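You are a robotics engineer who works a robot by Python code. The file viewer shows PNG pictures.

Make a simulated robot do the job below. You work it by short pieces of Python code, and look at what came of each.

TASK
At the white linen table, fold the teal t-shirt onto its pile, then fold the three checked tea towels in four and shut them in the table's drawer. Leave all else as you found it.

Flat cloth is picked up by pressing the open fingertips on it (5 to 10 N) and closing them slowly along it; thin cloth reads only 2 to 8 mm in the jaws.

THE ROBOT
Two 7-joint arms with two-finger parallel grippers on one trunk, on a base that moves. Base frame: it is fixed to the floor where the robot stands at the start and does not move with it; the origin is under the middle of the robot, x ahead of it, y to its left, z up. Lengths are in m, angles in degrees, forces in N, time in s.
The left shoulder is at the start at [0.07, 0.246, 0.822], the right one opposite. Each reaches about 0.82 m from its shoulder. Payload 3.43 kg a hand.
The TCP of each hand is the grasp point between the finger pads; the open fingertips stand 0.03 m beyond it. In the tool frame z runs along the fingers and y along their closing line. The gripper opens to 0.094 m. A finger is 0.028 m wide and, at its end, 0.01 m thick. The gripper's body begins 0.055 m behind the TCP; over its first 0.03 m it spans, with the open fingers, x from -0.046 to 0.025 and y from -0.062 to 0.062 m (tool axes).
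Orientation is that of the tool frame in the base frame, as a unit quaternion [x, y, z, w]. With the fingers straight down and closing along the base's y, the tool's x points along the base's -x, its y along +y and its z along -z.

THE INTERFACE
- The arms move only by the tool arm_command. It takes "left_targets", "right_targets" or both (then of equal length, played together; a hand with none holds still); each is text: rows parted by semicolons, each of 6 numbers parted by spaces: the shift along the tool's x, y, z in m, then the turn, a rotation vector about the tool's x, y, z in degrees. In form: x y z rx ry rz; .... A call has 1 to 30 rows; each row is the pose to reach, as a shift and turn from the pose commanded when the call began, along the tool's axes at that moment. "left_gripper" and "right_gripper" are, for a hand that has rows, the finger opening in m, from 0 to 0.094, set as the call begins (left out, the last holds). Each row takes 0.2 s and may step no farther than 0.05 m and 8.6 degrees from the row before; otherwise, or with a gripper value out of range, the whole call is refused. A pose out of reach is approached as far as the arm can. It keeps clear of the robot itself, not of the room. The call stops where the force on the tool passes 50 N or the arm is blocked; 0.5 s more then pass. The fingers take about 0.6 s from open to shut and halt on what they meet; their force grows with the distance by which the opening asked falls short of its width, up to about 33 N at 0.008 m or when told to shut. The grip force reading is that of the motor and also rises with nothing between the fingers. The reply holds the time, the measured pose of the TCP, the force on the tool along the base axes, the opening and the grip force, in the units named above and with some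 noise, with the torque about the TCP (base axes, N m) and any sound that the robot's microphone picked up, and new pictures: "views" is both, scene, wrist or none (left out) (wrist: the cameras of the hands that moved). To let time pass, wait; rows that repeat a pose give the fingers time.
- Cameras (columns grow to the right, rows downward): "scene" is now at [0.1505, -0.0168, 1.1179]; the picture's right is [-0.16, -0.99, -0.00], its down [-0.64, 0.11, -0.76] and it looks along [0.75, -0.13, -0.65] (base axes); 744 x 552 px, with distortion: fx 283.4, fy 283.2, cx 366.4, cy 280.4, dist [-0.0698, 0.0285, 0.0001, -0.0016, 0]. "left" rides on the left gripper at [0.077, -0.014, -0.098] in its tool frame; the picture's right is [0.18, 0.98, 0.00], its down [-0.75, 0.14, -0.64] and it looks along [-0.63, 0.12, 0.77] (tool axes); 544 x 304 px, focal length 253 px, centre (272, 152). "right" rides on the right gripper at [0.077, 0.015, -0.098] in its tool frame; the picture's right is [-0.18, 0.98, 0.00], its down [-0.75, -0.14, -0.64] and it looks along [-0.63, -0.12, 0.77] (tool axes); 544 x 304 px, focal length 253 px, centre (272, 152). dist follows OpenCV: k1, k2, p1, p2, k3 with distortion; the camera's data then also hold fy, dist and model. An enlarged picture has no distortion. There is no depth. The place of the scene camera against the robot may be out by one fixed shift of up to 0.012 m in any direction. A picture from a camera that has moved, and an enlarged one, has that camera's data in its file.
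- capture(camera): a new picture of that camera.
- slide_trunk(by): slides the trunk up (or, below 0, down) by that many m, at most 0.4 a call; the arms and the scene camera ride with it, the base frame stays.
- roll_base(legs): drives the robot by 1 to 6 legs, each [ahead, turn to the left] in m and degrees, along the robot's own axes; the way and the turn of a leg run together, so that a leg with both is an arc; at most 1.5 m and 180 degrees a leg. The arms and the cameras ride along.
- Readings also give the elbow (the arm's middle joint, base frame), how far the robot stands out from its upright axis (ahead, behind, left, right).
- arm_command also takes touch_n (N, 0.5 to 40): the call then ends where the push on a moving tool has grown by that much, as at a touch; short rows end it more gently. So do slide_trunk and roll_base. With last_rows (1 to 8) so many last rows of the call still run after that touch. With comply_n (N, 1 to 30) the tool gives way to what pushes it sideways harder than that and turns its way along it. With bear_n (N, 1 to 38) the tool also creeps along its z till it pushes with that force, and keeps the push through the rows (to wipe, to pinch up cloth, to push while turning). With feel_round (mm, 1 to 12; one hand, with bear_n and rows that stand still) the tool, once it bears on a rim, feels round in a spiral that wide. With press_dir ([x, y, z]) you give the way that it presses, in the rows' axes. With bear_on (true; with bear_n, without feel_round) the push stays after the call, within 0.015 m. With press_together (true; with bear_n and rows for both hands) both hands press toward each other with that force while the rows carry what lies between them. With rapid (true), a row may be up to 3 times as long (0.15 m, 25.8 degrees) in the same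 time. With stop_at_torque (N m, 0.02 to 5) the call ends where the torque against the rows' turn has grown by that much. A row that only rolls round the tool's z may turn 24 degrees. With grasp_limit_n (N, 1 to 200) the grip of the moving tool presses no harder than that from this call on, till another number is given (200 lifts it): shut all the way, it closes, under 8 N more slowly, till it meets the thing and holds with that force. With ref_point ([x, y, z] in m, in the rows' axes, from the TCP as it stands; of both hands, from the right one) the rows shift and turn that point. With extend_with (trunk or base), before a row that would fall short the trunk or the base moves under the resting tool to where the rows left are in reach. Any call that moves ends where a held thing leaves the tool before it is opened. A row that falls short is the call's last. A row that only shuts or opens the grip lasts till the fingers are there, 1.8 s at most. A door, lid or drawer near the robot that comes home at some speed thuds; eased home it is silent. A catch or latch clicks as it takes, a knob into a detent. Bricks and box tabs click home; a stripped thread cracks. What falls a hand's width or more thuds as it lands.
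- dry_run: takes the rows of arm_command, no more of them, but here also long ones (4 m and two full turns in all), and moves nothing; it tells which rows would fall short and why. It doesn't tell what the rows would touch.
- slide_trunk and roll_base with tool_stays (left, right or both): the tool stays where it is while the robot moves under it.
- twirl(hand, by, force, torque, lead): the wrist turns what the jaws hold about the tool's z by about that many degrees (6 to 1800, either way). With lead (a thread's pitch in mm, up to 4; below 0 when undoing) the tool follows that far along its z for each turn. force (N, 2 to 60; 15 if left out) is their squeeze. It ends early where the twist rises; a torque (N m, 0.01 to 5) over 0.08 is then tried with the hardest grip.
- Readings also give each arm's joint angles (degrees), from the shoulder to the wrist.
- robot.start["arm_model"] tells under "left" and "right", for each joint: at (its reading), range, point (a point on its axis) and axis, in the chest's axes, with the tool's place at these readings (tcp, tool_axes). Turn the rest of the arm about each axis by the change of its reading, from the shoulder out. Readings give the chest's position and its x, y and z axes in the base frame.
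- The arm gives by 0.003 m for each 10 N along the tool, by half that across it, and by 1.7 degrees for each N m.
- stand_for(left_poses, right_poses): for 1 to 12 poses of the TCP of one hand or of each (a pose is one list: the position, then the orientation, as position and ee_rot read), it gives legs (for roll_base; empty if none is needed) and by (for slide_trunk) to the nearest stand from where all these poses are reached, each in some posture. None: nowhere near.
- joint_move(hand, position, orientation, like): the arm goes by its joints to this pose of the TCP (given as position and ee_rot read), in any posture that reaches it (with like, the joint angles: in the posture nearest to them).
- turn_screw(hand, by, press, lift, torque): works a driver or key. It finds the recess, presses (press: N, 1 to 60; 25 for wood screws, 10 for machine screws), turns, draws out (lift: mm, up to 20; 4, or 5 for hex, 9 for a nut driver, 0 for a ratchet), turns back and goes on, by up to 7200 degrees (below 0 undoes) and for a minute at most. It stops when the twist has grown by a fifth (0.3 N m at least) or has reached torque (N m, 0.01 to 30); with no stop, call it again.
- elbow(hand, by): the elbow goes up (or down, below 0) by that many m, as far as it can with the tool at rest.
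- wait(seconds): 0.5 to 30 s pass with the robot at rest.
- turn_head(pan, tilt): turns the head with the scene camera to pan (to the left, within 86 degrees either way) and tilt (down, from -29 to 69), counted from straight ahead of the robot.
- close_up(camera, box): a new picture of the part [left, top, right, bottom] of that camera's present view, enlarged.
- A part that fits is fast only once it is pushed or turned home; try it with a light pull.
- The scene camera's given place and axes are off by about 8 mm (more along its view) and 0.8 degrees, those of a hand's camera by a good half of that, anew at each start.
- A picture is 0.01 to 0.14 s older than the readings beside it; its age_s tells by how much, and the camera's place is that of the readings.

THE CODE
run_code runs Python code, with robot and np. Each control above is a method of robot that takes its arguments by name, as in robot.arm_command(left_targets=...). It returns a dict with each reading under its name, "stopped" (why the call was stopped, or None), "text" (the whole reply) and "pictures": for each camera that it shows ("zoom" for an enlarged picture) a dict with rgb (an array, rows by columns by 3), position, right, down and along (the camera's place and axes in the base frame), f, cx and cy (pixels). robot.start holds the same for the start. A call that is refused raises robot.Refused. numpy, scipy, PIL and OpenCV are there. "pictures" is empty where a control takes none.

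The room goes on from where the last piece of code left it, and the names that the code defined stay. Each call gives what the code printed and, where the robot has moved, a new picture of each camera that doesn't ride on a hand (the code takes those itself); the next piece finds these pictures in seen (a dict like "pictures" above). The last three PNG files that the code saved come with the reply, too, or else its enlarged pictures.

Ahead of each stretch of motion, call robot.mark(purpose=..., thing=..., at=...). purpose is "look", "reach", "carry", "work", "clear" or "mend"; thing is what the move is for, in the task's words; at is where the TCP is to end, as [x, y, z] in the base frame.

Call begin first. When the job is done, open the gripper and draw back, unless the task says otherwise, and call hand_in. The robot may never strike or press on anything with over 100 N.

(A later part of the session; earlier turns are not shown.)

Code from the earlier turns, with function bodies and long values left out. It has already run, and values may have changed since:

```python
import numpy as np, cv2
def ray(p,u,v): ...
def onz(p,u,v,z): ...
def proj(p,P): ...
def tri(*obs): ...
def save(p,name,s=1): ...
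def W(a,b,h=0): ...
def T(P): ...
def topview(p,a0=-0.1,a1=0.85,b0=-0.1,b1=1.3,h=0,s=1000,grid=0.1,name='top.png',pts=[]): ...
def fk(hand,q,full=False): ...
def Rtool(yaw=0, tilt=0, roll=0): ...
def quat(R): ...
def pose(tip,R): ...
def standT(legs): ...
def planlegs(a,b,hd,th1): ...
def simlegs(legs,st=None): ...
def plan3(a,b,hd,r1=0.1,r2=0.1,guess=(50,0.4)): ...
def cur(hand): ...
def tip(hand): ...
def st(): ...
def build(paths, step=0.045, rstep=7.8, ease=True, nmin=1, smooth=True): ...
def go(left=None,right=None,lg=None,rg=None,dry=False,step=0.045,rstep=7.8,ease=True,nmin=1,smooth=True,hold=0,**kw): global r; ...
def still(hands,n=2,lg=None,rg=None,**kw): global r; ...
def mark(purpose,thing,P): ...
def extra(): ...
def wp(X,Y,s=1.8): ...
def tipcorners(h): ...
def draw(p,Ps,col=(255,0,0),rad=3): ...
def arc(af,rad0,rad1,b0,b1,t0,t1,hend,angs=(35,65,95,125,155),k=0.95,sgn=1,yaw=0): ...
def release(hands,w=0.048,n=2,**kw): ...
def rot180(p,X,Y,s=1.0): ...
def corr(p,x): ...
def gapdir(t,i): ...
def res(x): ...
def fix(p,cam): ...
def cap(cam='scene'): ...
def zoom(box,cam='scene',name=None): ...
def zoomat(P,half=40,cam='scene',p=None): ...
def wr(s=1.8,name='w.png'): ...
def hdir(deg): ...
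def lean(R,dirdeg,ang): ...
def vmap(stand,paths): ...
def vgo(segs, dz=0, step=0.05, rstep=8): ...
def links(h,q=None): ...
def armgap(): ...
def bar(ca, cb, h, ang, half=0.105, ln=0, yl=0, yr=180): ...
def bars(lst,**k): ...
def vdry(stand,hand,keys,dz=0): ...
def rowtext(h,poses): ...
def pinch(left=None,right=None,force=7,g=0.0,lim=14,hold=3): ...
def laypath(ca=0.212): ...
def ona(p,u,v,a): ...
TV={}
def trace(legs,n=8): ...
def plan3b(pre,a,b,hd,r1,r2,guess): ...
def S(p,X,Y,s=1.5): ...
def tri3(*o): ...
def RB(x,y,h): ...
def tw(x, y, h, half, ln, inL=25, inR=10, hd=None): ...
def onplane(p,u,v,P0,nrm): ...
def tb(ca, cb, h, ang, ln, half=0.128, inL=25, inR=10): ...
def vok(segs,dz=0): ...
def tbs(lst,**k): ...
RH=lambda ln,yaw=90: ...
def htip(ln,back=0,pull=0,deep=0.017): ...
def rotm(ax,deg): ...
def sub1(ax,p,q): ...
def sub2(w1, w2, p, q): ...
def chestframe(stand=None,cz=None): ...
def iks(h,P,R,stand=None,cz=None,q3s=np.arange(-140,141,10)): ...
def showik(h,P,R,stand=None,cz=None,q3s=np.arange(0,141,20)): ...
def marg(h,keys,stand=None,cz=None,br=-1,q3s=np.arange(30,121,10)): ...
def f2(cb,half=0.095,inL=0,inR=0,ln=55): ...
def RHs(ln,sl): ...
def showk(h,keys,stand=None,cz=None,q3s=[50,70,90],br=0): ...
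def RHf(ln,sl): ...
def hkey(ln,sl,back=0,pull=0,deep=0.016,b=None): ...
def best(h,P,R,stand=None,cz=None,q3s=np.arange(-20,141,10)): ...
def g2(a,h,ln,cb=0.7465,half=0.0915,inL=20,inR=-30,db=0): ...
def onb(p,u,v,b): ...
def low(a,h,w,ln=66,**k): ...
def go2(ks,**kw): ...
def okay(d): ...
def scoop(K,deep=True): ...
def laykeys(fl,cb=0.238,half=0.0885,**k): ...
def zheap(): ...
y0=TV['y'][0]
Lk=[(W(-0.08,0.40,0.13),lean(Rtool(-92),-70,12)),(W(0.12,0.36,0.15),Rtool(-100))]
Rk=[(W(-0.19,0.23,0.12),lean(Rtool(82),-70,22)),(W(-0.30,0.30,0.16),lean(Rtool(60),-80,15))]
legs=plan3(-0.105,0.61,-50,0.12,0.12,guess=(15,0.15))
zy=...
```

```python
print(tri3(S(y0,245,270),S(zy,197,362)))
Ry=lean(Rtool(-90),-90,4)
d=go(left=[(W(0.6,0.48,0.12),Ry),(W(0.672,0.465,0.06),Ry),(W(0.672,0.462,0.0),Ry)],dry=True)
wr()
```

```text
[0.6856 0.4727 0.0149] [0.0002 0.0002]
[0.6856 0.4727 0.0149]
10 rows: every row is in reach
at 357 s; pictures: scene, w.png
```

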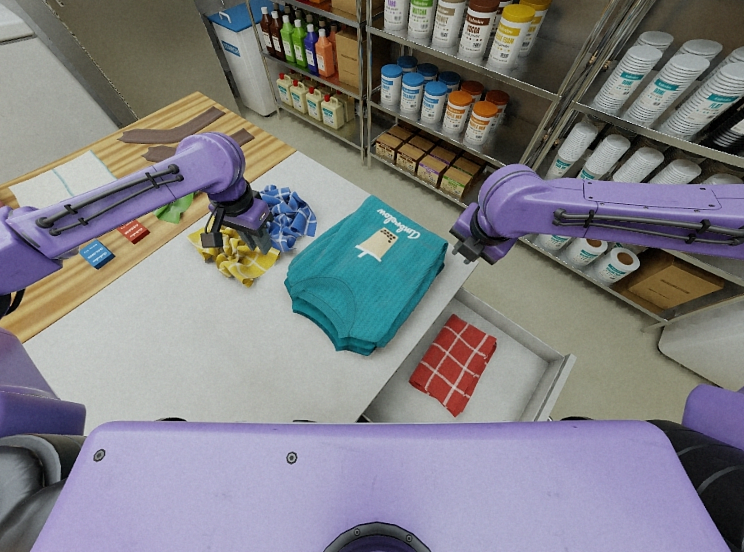

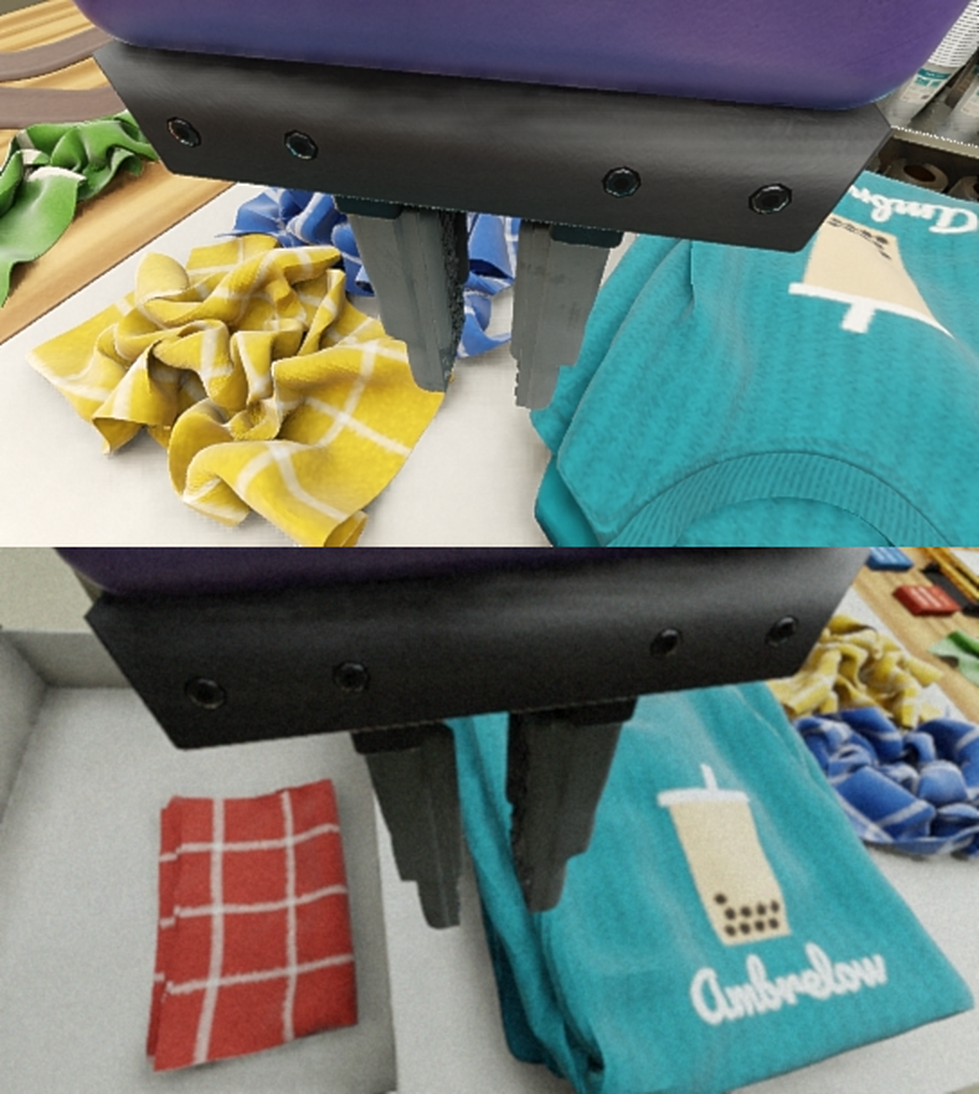

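```python
zy2=zoomat(W(0.65,0.46,0.01),32,'left')
TV['b'].append(zoomat(W(0.47,0.25,0.02),45,'right'))
go(left=[(W(0.56,0.47,0.125),Ry),(W(0.66,0.47,0.07),Ry)],lg=0.032)
st()
zy3=zoomat(W(0.66,0.455,0.01),70,'left')
save(np.concatenate([zy2['rgb'][::-1,::-1],zy3['rgb'][::-1,::-1]],0),'z.png',1.8)
zy=zoomat(W(0.65,0.45,0.02),18); save(zy,'y1.png',1.5)
TV['b'].append(zoomat(W(0.47,0.25,0.02),24))
```

```text
left tip [0.6594 0.4711 0.0702] zdir [ 0.   -0.07 -1.  ] w 0.0319 gf 0.0 F [-0.3, 0.3, 0.2] q [75.2, 54.7, 96.4, 52.7, -63.1, -92.4, -15.2] elb [0.42 0.71 0.35]
right tip [0.0361 0.1427 0.1594] zdir [ 0.16 -0.2  -0.97] w 0.0197 gf 0.1 F [-0.4, -0.3, 0.2] q [114.5, 57.6, 60.5, 128.9, -76.1, -83.4, -42.7] elb [-0.32  0.12  0.45]
t 359.2 stopped None base [ -0.1053   0.6104 -50.2454] chest z 1.2137
at 359 s; pictures: scene, z.png, y1.png
```

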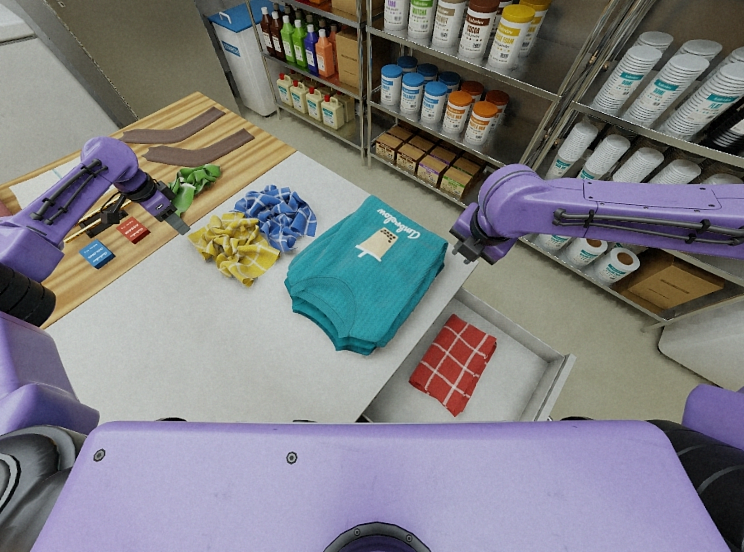

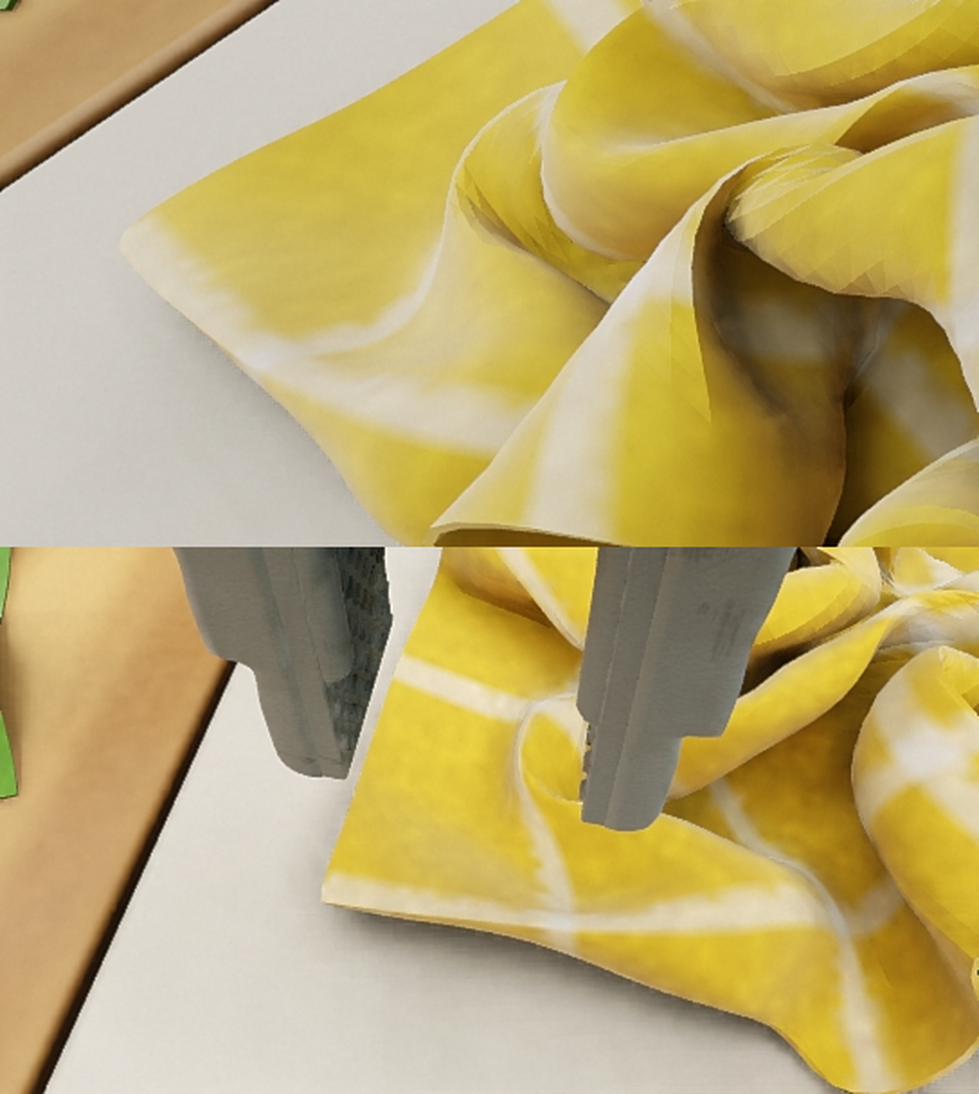

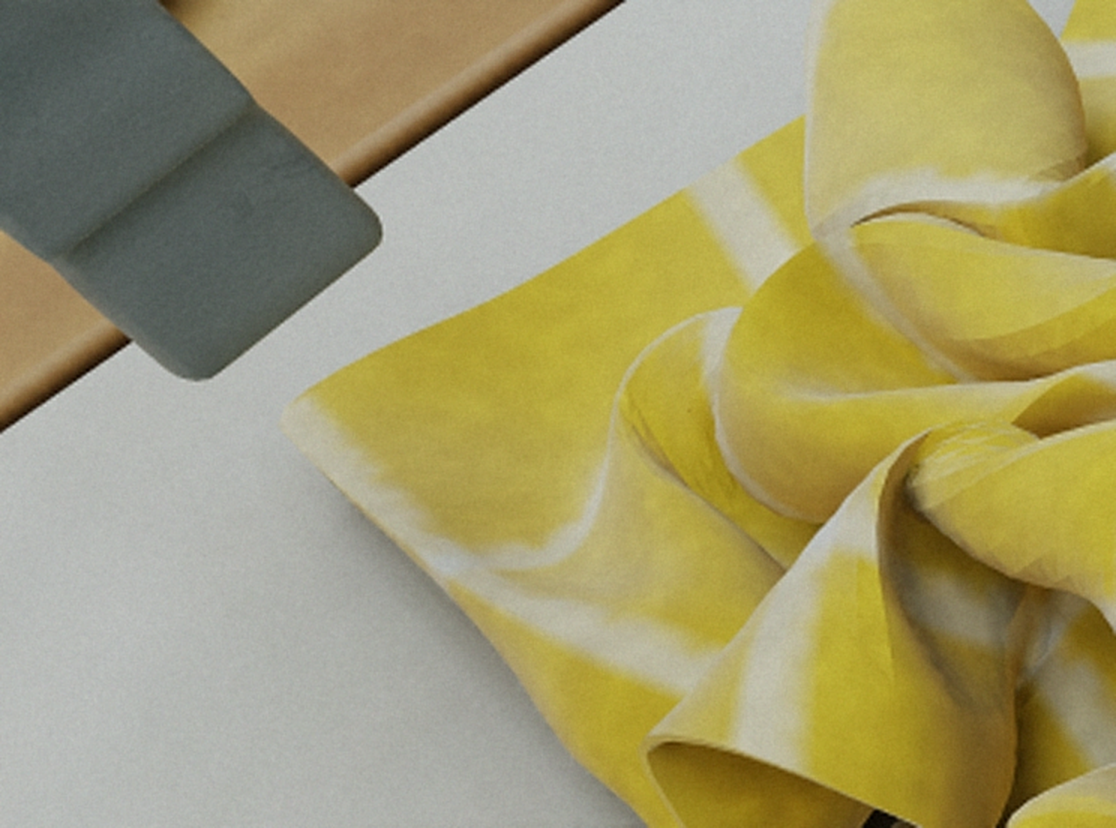

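```python
tri3(rot180(zy3,323,895-547,1.8),S(zy,285,422),rot180(zy2,121,240,1.8))
tri3(rot180(zy3,399,668-547,1.8),S(zy,712,173))
tri3(rot180(zy3,562,918-547,1.8),S(zy,452,565),rot180(zy2,270,362,1.8))
tri3(rot180(zy3,530,708-547,1.8),S(zy,715,315))
```

```text
[0.688  0.4756 0.0103] [0.0012 0.0023 0.0011]
[0.6892 0.4139 0.001 ] [0.0022 0.0022]
[0.6426 0.4752 0.018 ] [0.0008 0.0024 0.0016]
[0.6555 0.4288 0.0141] [0.0013 0.0013]
at 359 s; pictures: none, as the robot has not moved
```

```python
Py=W(0.677,0.463,0.004)
if okay(go(left=[(W(0.677,0.464,0.026),Ry),(Py,Ry)],dry=True)):
    go(left=[(W(0.677,0.464,0.026),Ry)],lg=0.038,step=0.03)
    pinch(left=(Py,Ry),force=6,lim=16)
    st()
    z=zoomat(tip('left'),60,'left'); save(z['rgb'][::-1,::-1],'z.png',1.8)
```

```text
3 rows: every row is in reach
pressed [('left', array([0.6766, 0.4625, 0.0023]), [1.6, 0.0, 7.3])]
left tip [0.6767 0.4625 0.0025] zdir [-0.   -0.07 -1.  ] w 0.0021 gf 17.1 F [0.3, 0.2, 5.8] q [69.8, 39.9, 98.4, 26.5, -64.4, -85.3, -30.1] elb [0.4  0.64 0.32]
right tip [0.0356 0.1426 0.1595] zdir [ 0.16 -0.2  -0.96] w 0.0197 gf 0.0 F [-0.5, 0.2, -0.6] q [114.4, 57.6, 60.4, 128.9, -76.1, -83.4, -42.7] elb [-0.32  0.12  0.45]
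t 364.3 stopped None base [ -0.1053   0.6104 -50.2454] chest z 1.2138
at 364 s; pictures: scene, z.png
```

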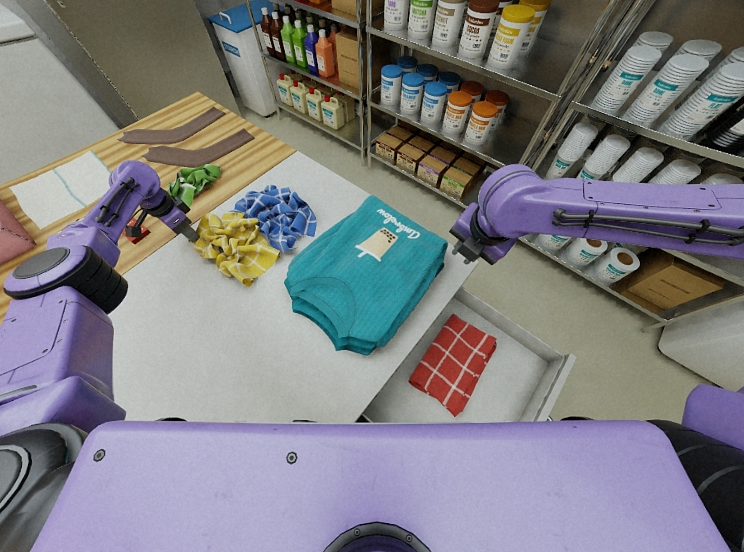

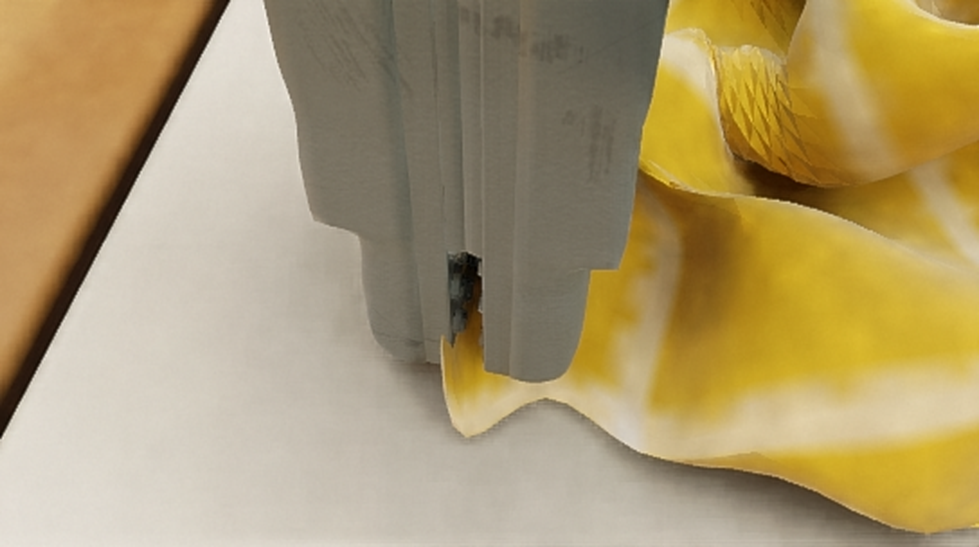

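```python
ks=[(W(0.673,0.468,0.035),Ry),(W(0.63,0.53,0.14),lean(Rtool(-88),-90,8))]
if okay(go(left=ks,dry=True)):
    mark('carry','yellow checked tea towel',W(0.3,0.8,0.5))
    go(left=ks,step=0.025)
    st()
    z=zoomat(tip('left'),70,'left'); save(z['rgb'][::-1,::-1],'z.png',1.8)
    zy=zoomat(W(0.6,0.48,0.06),40); save(zy,'y1.png',1.3)
```

```text
5 rows: every row is in reach
left tip [0.63   0.5296 0.1373] zdir [ 0.   -0.14 -0.99] w 0.0021 gf 16.5 F [0.8, 0.2, -0.3] q [78.9, 74.6, 98.0, 77.3, -58.2, -96.5, -7.0] elb [0.4  0.81 0.38]
right tip [0.0364 0.1425 0.1593] zdir [ 0.16 -0.2  -0.97] w 0.0197 gf 0.0 F [-0.1, -0.1, 0.2] q [114.6, 57.6, 60.5, 128.9, -75.8, -83.6, -42.7] elb [-0.32  0.12  0.45]
t 366.4 stopped None base [ -0.1053   0.6104 -50.2454] chest z 1.2123
at 367 s; pictures: scene, z.png, y1.png
```

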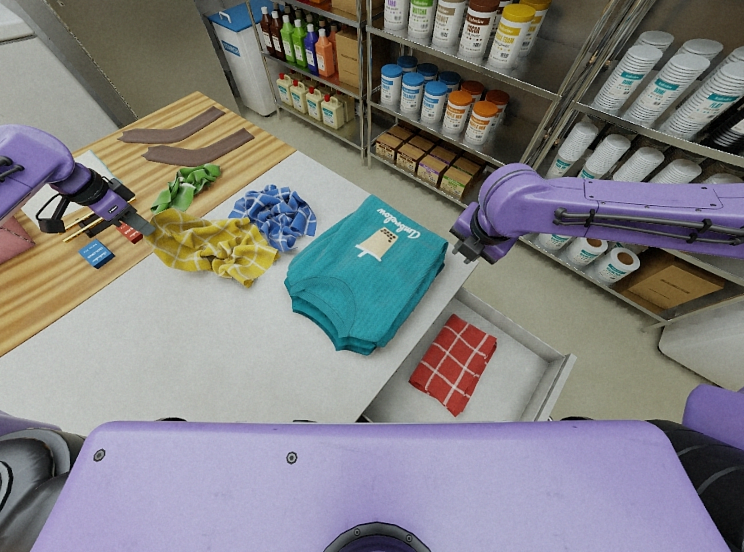

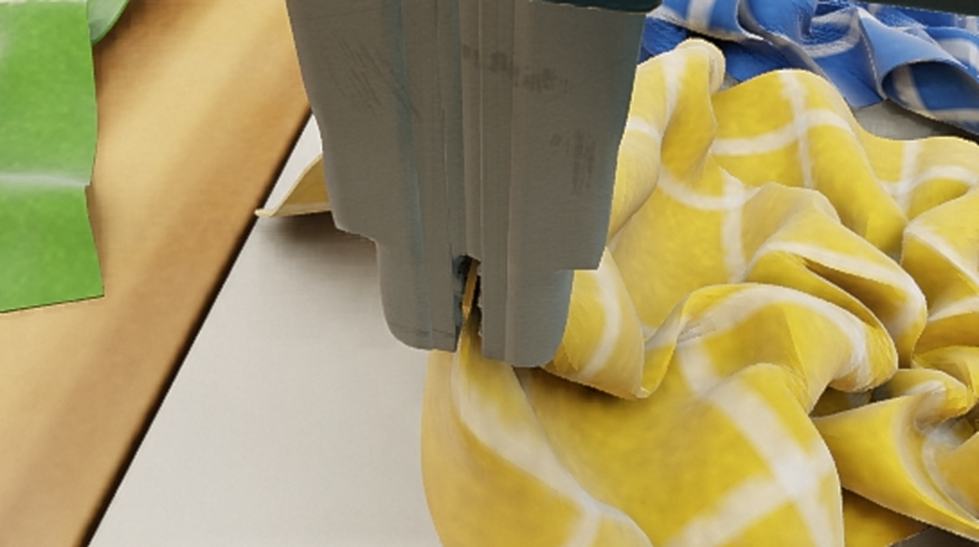

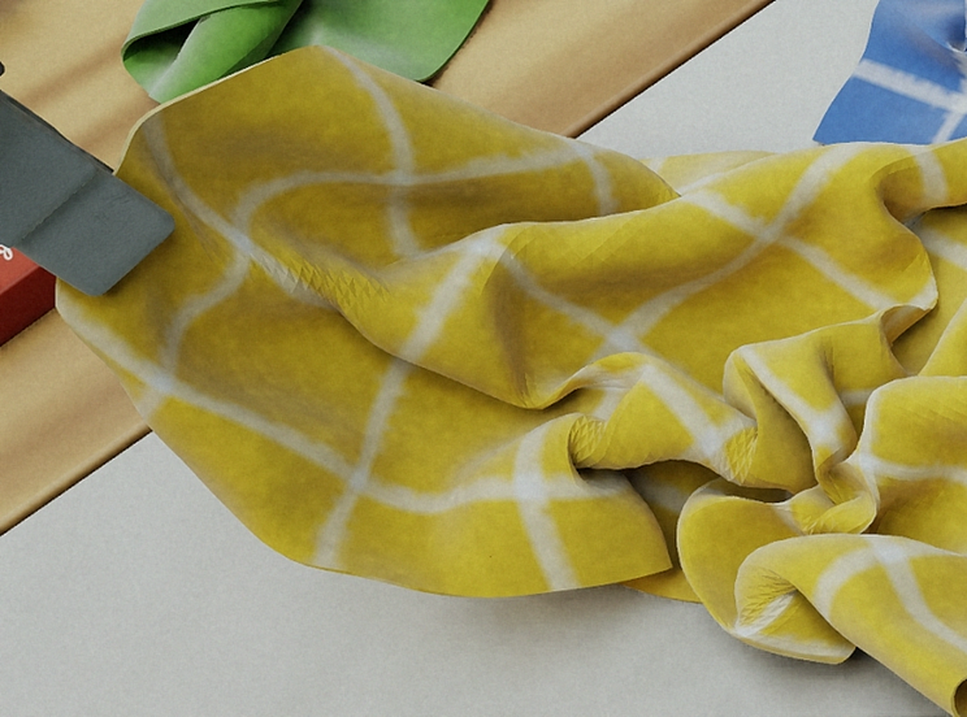

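```python
FS=(-0.295,0.965,-24)
legs=plan3(*FS,-0.25,-0.12,guess=(-20,-0.25)); print(np.round(legs,3),simlegs(legs))
def Lhold(ang,sl=25,ln=0): return lean(lean(Rtool(ang-180),ang-180,sl),ang-90,ln)
def Rair(ang,el=90): return lean(Rtool(ang),ang,el)
def RBs(s,x,y,h):
    c,n=np.cos(np.radians(s[2])),np.sin(np.radians(s[2])); return W(s[0]+x*c-y*n,s[1]+x*n+y*c,h)
for ang in (20,35,50,65):
    for x,y in ((0.45,0.0),(0.5,0.05),(0.52,-0.05),(0.42,0.1)):
        P=RBs(FS,x,y,0.27); d=hdir(ang)
        print(ang,x,y,np.round(T(P),2),'R',best('right',P,Rair(ang,80),FS),best('right',P-0.1*d,Rair(ang,80),FS),'L',best('left',P+0.04*d+[0,0,0.24],Lhold(ang,25,20),FS))
```

```text
[[ -0.08  -18.355]
 [ -0.236   0.   ]
 [ -0.093  44.6  ]] [ -0.295   0.965 -24.   ]
20 0.45 0.0 [0.12 0.78 0.27] R (0, [25, 49, 130, 143, -160, -47, 58]) None L (46, [119, 28, 100, 74, -7, -117, -41])
20 0.5 0.05 [0.18 0.81 0.27] R (8, [29, 32, 130, 130, -155, -51, 47]) None L (41, [128, 26, 80, 60, 5, -118, -56])
20 0.52 -0.05 [0.16 0.71 0.27] R (11, [35, 58, 130, 132, -151, -31, 51]) None L (31, [121, 8, 90, 43, -1, -120, -51])
20 0.42 0.1 [0.13 0.89 0.27] R (2, [125, 11, 50, 137, -161, -78, 157]) None L (42, [127, 45, 90, 85, 2, -120, -45])
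35 0.45 0.0 [0.12 0.78 0.27] R (6, [52, 63, 110, 137, -150, -19, 50]) None L (47, [120, 33, 100, 84, -16, -108, -28])
35 0.5 0.05 [0.18 0.81 0.27] R (19, [55, 47, 110, 124, -142, -24, 42]) (5, [62, 72, 100, 138, -158, -10, 57]) L (47, [118, 34, 100, 73, -14, -116, -34])
35 0.52 -0.05 [0.16 0.71 0.27] R (19, [75, 67, 90, 124, -88, -2, -12]) (10, [151, 82, 10, 133, 28, -15, -121]) L (40, [123, 17, 90, 60, -13, -106, -40])
35 0.42 0.1 [0.13 0.89 0.27] R (9, [35, 35, 120, 134, -150, -45, 43]) None L (47, [122, 50, 100, 93, -8, -116, -28])
50 0.45 0.0 [0.12 0.78 0.27] R (16, [103, 60, 60, 127, 45, -12, -137]) (11, [148, 67, 10, 132, 45, -33, -128]) L (46, [123, 37, 100, 92, -24, -103, -12])
50 0.5 0.05 [0.18 0.81 0.27] R (28, [95, 47, 70, 115, 41, -10, -131]) (20, [121, 60, 40, 123, 49, -26, -130]) L (47, [120, 39, 100, 83, -23, -109, -20])
50 0.52 -0.05 [0.16 0.71 0.27] R (31, [120, 52, 40, 112, 53, -34, -126]) (28, [138, 65, 20, 115, 40, -45, -112]) L (45, [119, 22, 100, 72, -28, -104, -18])
50 0.42 0.1 [0.13 0.89 0.27] R (16, [63, 45, 100, 127, -130, -17, 29]) (4, [91, 68, 70, 139, 45, -3, -148]) L (42, [125, 55, 100, 101, -15, -110, -14])
65 0.45 0.0 [0.12 0.78 0.27] R (28, [120, 46, 40, 115, 50, -42, -121]) (28, [135, 53, 20, 115, 48, -59, -113]) L (43, [126, 39, 100, 99, -30, -102, 5])
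65 0.5 0.05 [0.18 0.81 0.27] R (41, [111, 36, 50, 102, 49, -41, -116]) (39, [125, 41, 30, 104, 57, -58, -115]) L (47, [122, 41, 100, 91, -30, -106, -2])
65 0.52 -0.05 [0.16 0.71 0.27] R (44, [117, 44, 40, 99, 47, -57, -107]) (48, [117, 58, 40, 95, 36, -70, -95]) L (47, [121, 24, 100, 80, -36, -101, 0])
65 0.42 0.1 [0.13 0.89 0.27] R (26, [104, 38, 60, 117, 51, -21, -133]) (21, [121, 50, 40, 122, 48, -37, -124]) L (35, [128, 57, 100, 108, -21, -108, 1])
at 367 s; pictures: none, as the robot has not moved
```

```python
ks=[(W(0.55,0.58,0.33),Lhold(70,15,8)),(W(0.48,0.57,0.59),Lhold(42,28,18))]
if okay(go(left=ks,dry=True)):
    go(left=ks,step=0.035)
    st()
    TV['b'].append(zoomat(W(0.53,0.25,0.02),34))
    p=cap('scene'); save(p,'s.png',1.3)
```

```text
12 rows: every row is in reach
left tip [0.481  0.57   0.5901] zdir [-0.17 -0.52 -0.84] w 0.0021 gf 17.2 F [1.4, 0.5, 0.2] q [152.3, 68.2, 79.3, 69.9, 21.7, -165.0, 5.6] elb [0.37 0.83 0.51]
right tip [0.0364 0.1428 0.1593] zdir [ 0.16 -0.2  -0.97] w 0.0197 gf 0.1 F [-1.0, -0.1, 0.2] q [114.6, 57.6, 60.5, 128.9, -75.8, -83.6, -42.7] elb [-0.32  0.12  0.45]
t 370.7 stopped None base [ -0.1053   0.6104 -50.2454] chest z 1.2123
at 372 s; pictures: scene, s.png
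```

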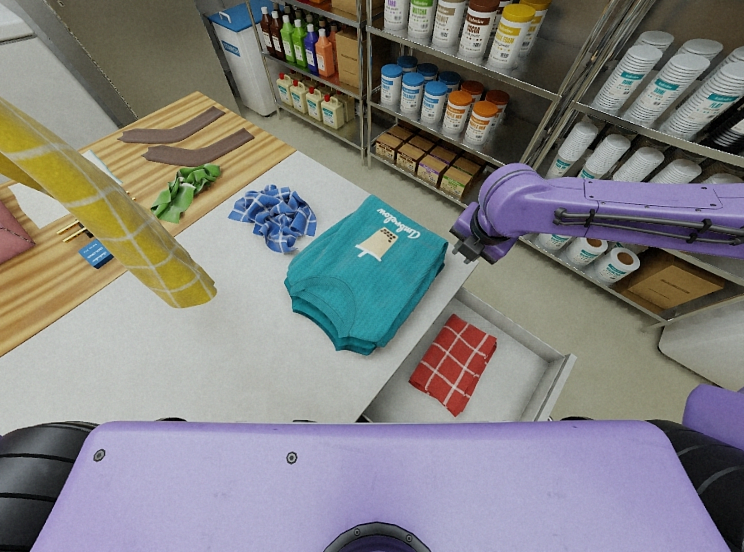

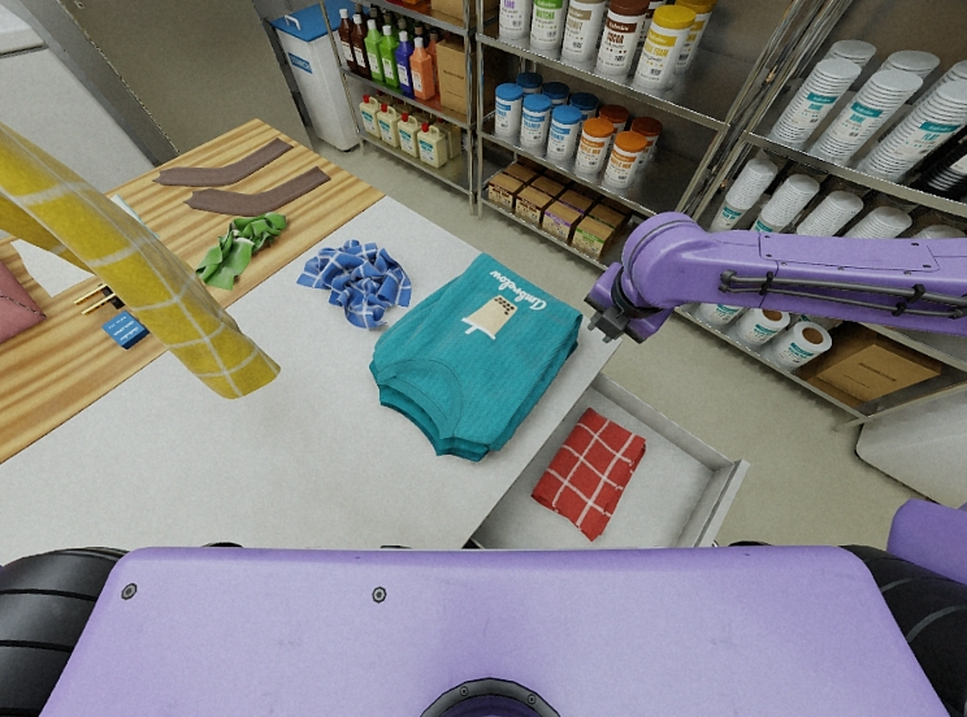

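```python
r=robot.roll_base(legs=legs); st()
FS=simlegs([])
Lho=(RBs(FS,0.50,0.07,0.50),Lhold(65,25,20))
Rpre_=(RBs(FS,0.50,-0.14,0.25),Rair(65,80))
Lk=[(RBs(FS,0.48,0.25,0.56),Lhold(66,27,18)),Lho]
Rk=[(RBs(FS,0.49,-0.19,0.19),lean(Rtool(75),90,35)),Rpre_]
print(np.round(T(Lho[0]),3),np.round(T(Rpre_[0]),3))
d=go(left=Lk,right=Rk,dry=True)
showk('right',Rk,q3s=[50,70],br=-1)
```

```text
left tip [0.2488 1.1926 0.5899] zdir [ 0.08 -0.54 -0.84] w 0.0021 gf 16.7 F [0.8, 1.2, 0.2] q [154.7, 69.2, 78.2, 72.3, 21.8, -164.5, 7.1] elb [0.03 1.38 0.51]
right tip [0.0386 0.6127 0.1611] zdir [ 0.24 -0.11 -0.97] w 0.0197 gf 0.1 F [0.2, -0.1, 0.0] q [115.4, 59.3, 60.1, 131.0, -76.4, -83.9, -42.1] elb [-0.28  0.43  0.45]
t 380.8 stopped None base [ -0.2987   0.9635 -23.5454] chest z 1.2142
[0.188 0.828 0.5  ] [0.104 0.635 0.25 ]
16 rows: every row is in reach
[0.07 0.59 0.19] [50, 95, -14, -82, -54] | [70, 95, -22, -89, -44]
[0.1  0.64 0.25] [50, 101, 25, -65, -94] | [70, 101, 15, -64, -87]
at 381 s; pictures: scene
```

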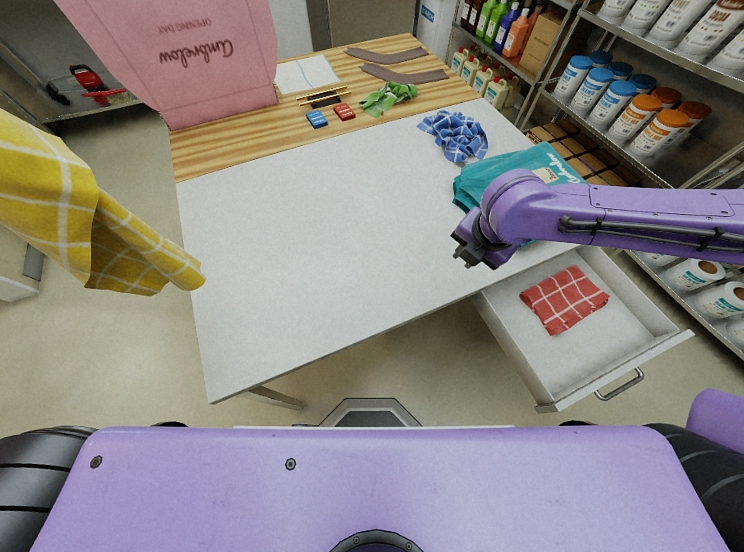

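```python
wr()
zs1=zoom([0,90,290,305],'scene'); save(zs1,'z.png',1.4)
```

```text
at 386 s; pictures: w.png, z.png
```

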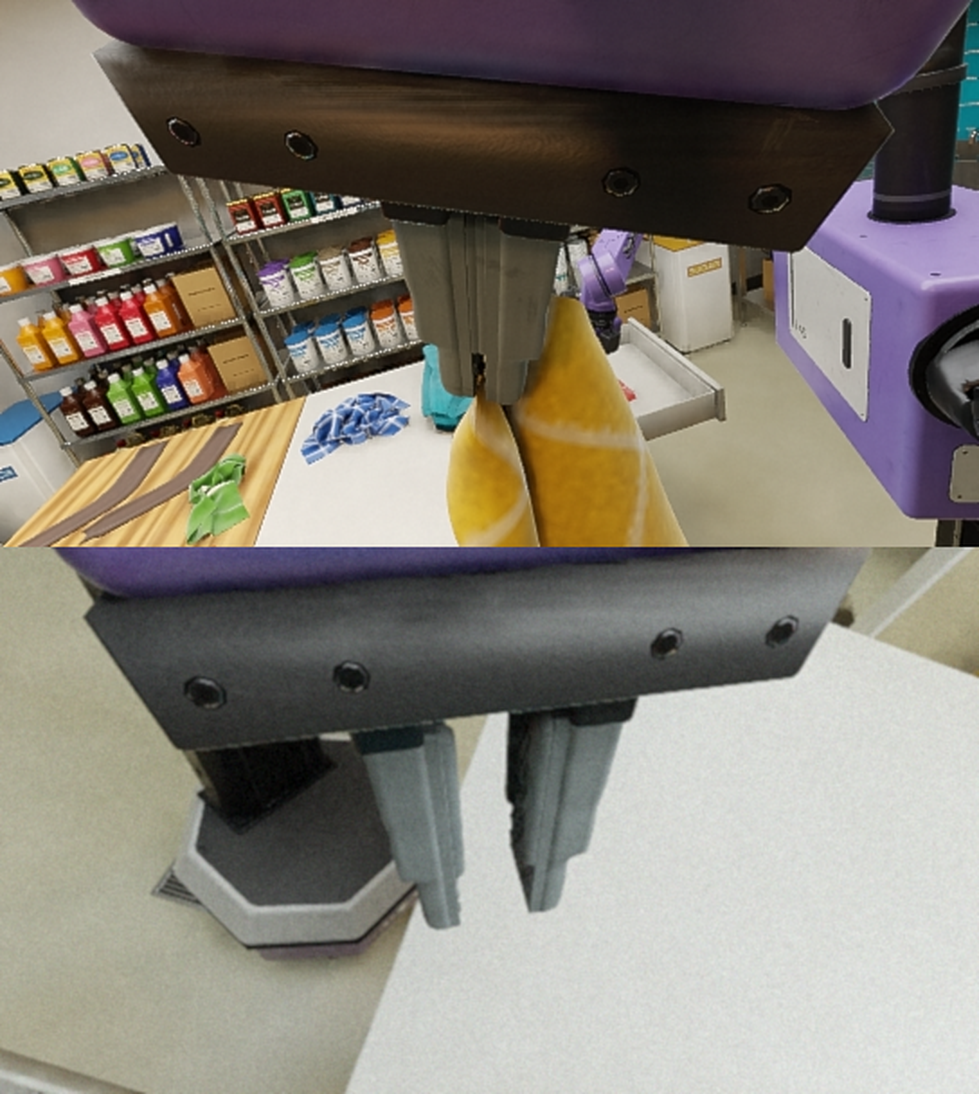

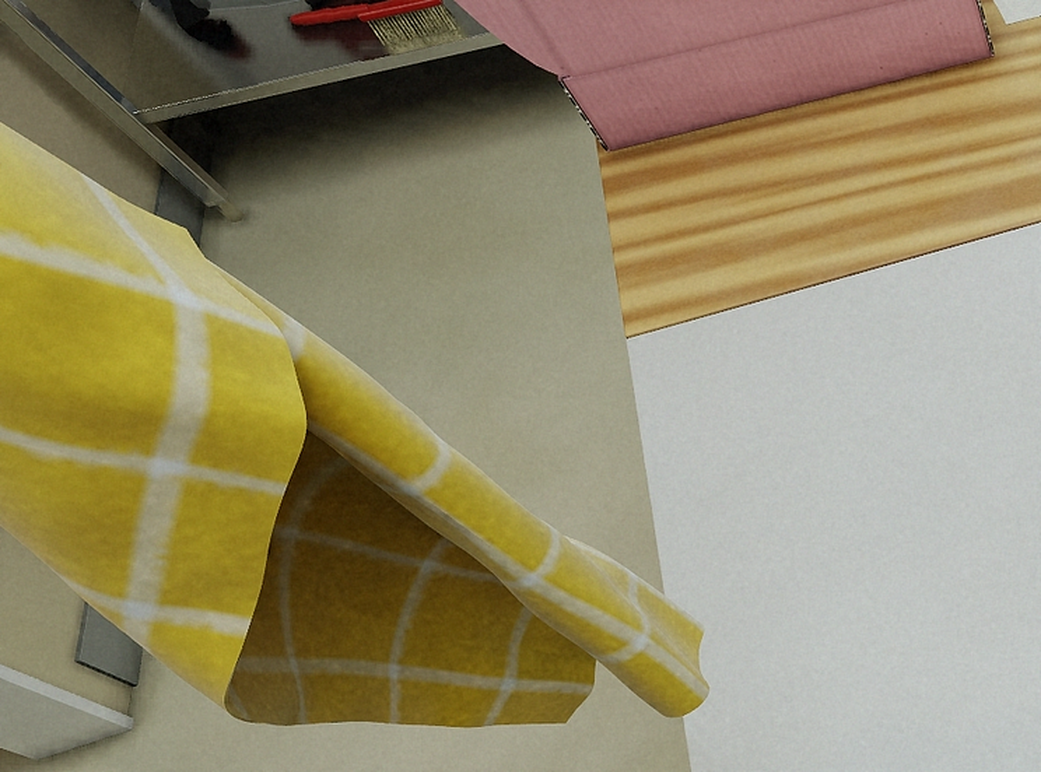

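```python
mark('reach','yellow checked tea towel, second corner',W(0.17,0.79,0.26))
Rk=[(RBs(FS,0.49,-0.2,0.19),lean(Rtool(75),90,35)),(RBs(FS,0.50,-0.16,0.25),Rair(65,80))]
go(left=Lk,right=Rk,rg=0.04,step=0.035)
r=robot.wait(seconds=1.0)
st(); wr()
zs1=zoomat(W(0.19,0.82,0.28),110); save(zs1,'z.png',1.4)
```

```text
left tip [0.1846 0.8251 0.4992] zdir [ 0.1  -0.51 -0.85] w 0.0021 gf 16.9 F [0.5, 1.0, 0.3] q [125.7, 41.3, 96.4, 96.2, -31.3, -100.7, -1.7] elb [0.11 1.24 0.53]
right tip [0.094  0.6145 0.2483] zdir [ 0.41  0.89 -0.17] w 0.0397 gf 0.1 F [-0.3, -2.7, 0.1] q [88.8, 72.1, 75.1, 101.1, 13.0, -67.9, -84.2] elb [-0.33  0.42  0.38]
t 392.1 stopped None base [ -0.2986   0.9635 -23.5454] chest z 1.2141
at 394 s; pictures: scene, w.png, z.png
```

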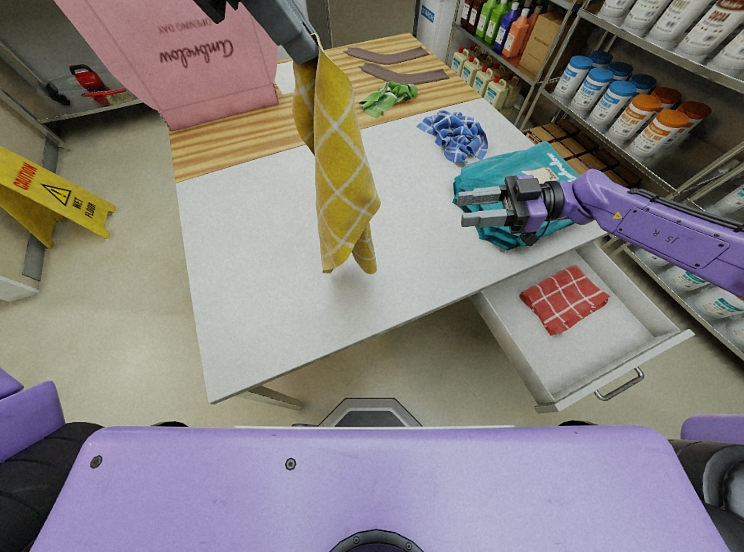

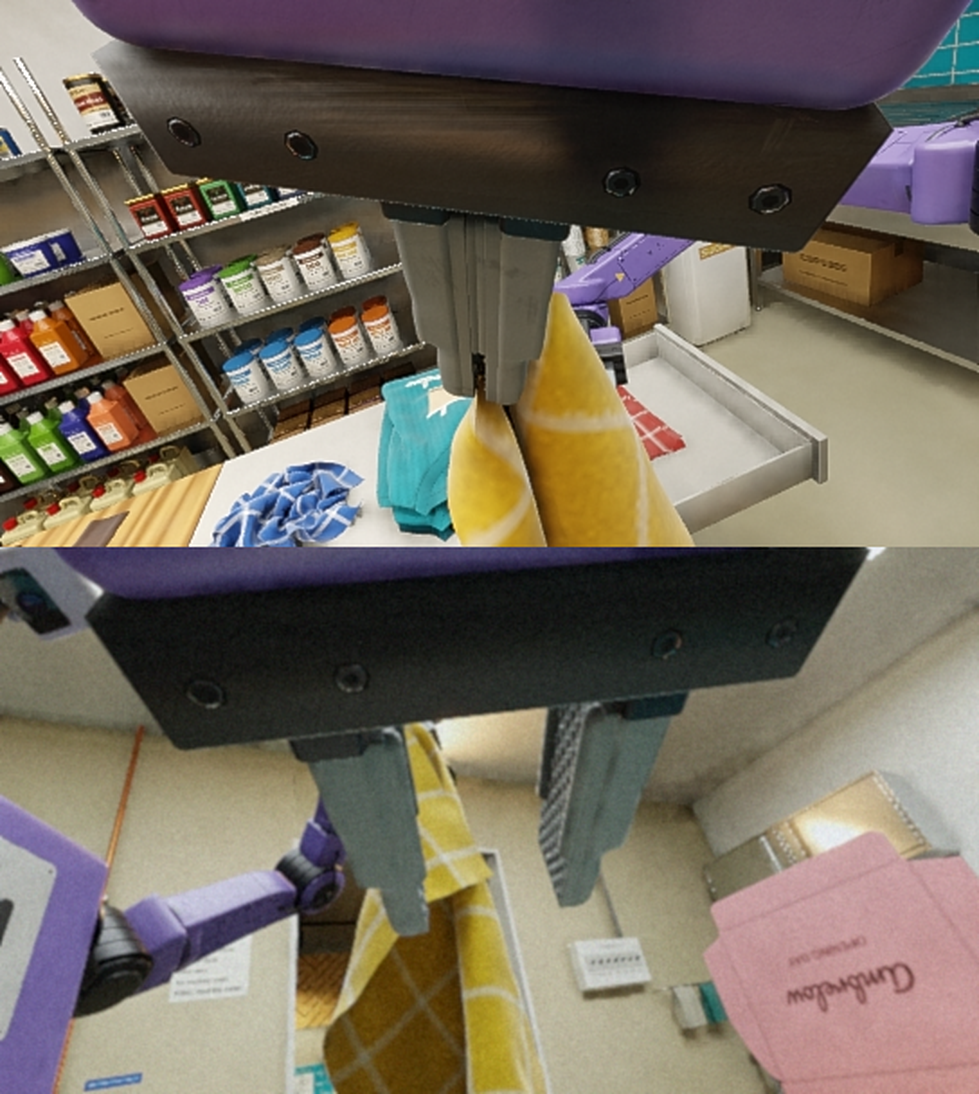

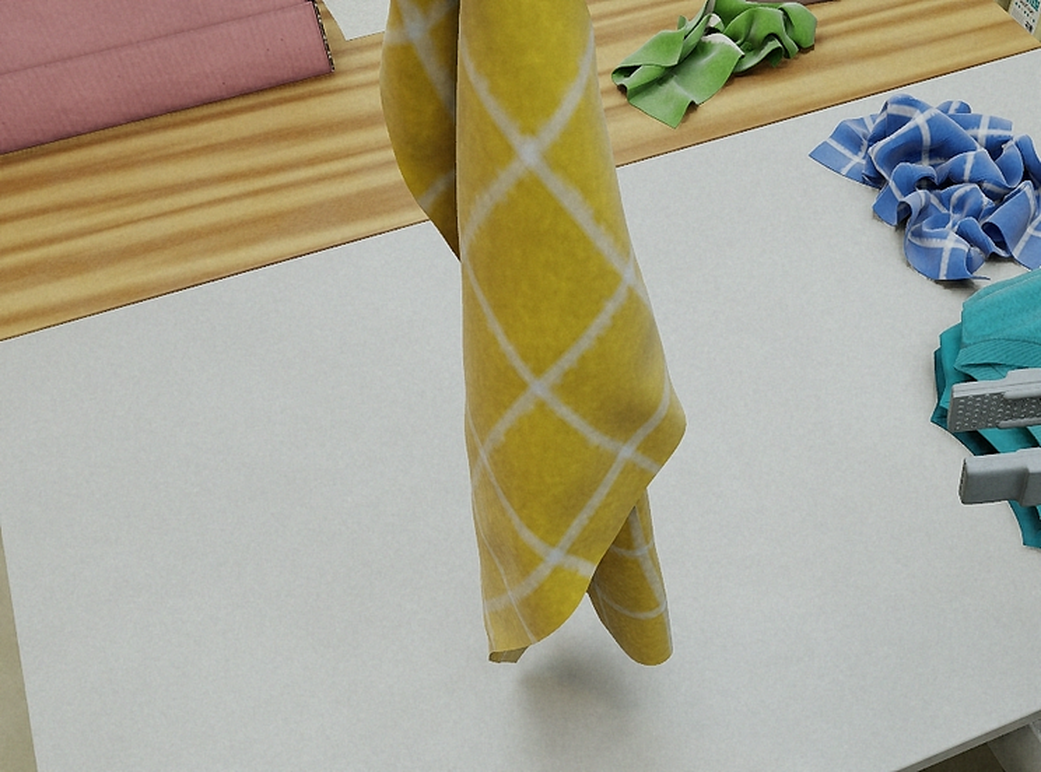

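```python
_,u,v=wp(450,880)
zr1=zoom([u-90,v-50,u+90,v+50],'right'); save(zr1['rgb'][::-1,::-1],'z.png',2)
zs1=zoomat(W(0.19,0.80,0.28),55); save(zs1,'z2.png',1.4)
```

```text
at 394 s; pictures: z.png, z2.png
```

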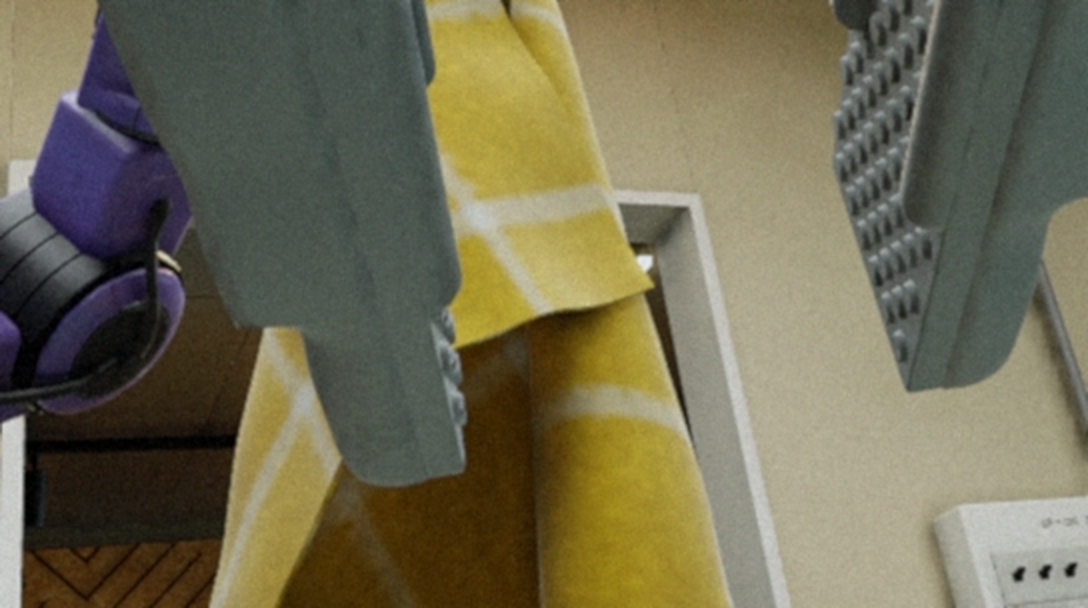

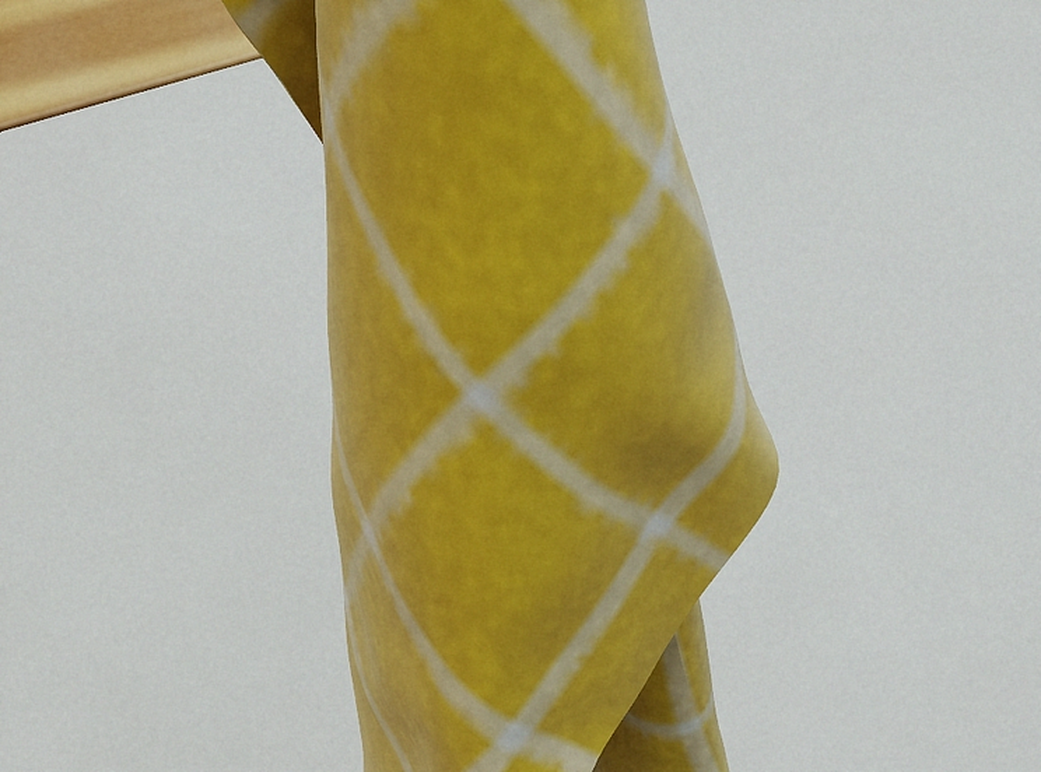

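```python
ks=[(W(0.18,0.815,0.50),Lhold(25,12,12)),(W(0.175,0.805,0.50),Lhold(-18,0,5))]
if okay(go(left=ks,dry=True)):
    go(left=ks,rstep=6)
    r=robot.wait(seconds=1.5)
    st(); wr()
    zs1=zoomat(W(0.17,0.79,0.28),65); save(zs1,'z2.png',1.4)
```

```text
12 rows: every row is in reach
left tip [0.1751 0.8047 0.5   ] zdir [-0.03 -0.08 -1.  ] w 0.0021 gf 16.6 F [-0.3, 0.3, -0.3] q [127.7, 16.4, 92.5, 66.6, -2.1, -142.7, -59.8] elb [0.1  1.12 0.57]
right tip [0.0939 0.6144 0.2483] zdir [ 0.41  0.89 -0.17] w 0.0397 gf 0.1 F [-0.5, -2.2, -0.5] q [88.9, 72.1, 75.1, 101.2, 12.9, -67.9, -84.1] elb [-0.33  0.42  0.38]
t 398.9 stopped None base [ -0.2986   0.9635 -23.5454] chest z 1.2136
at 401 s; pictures: scene, w.png, z2.png
```

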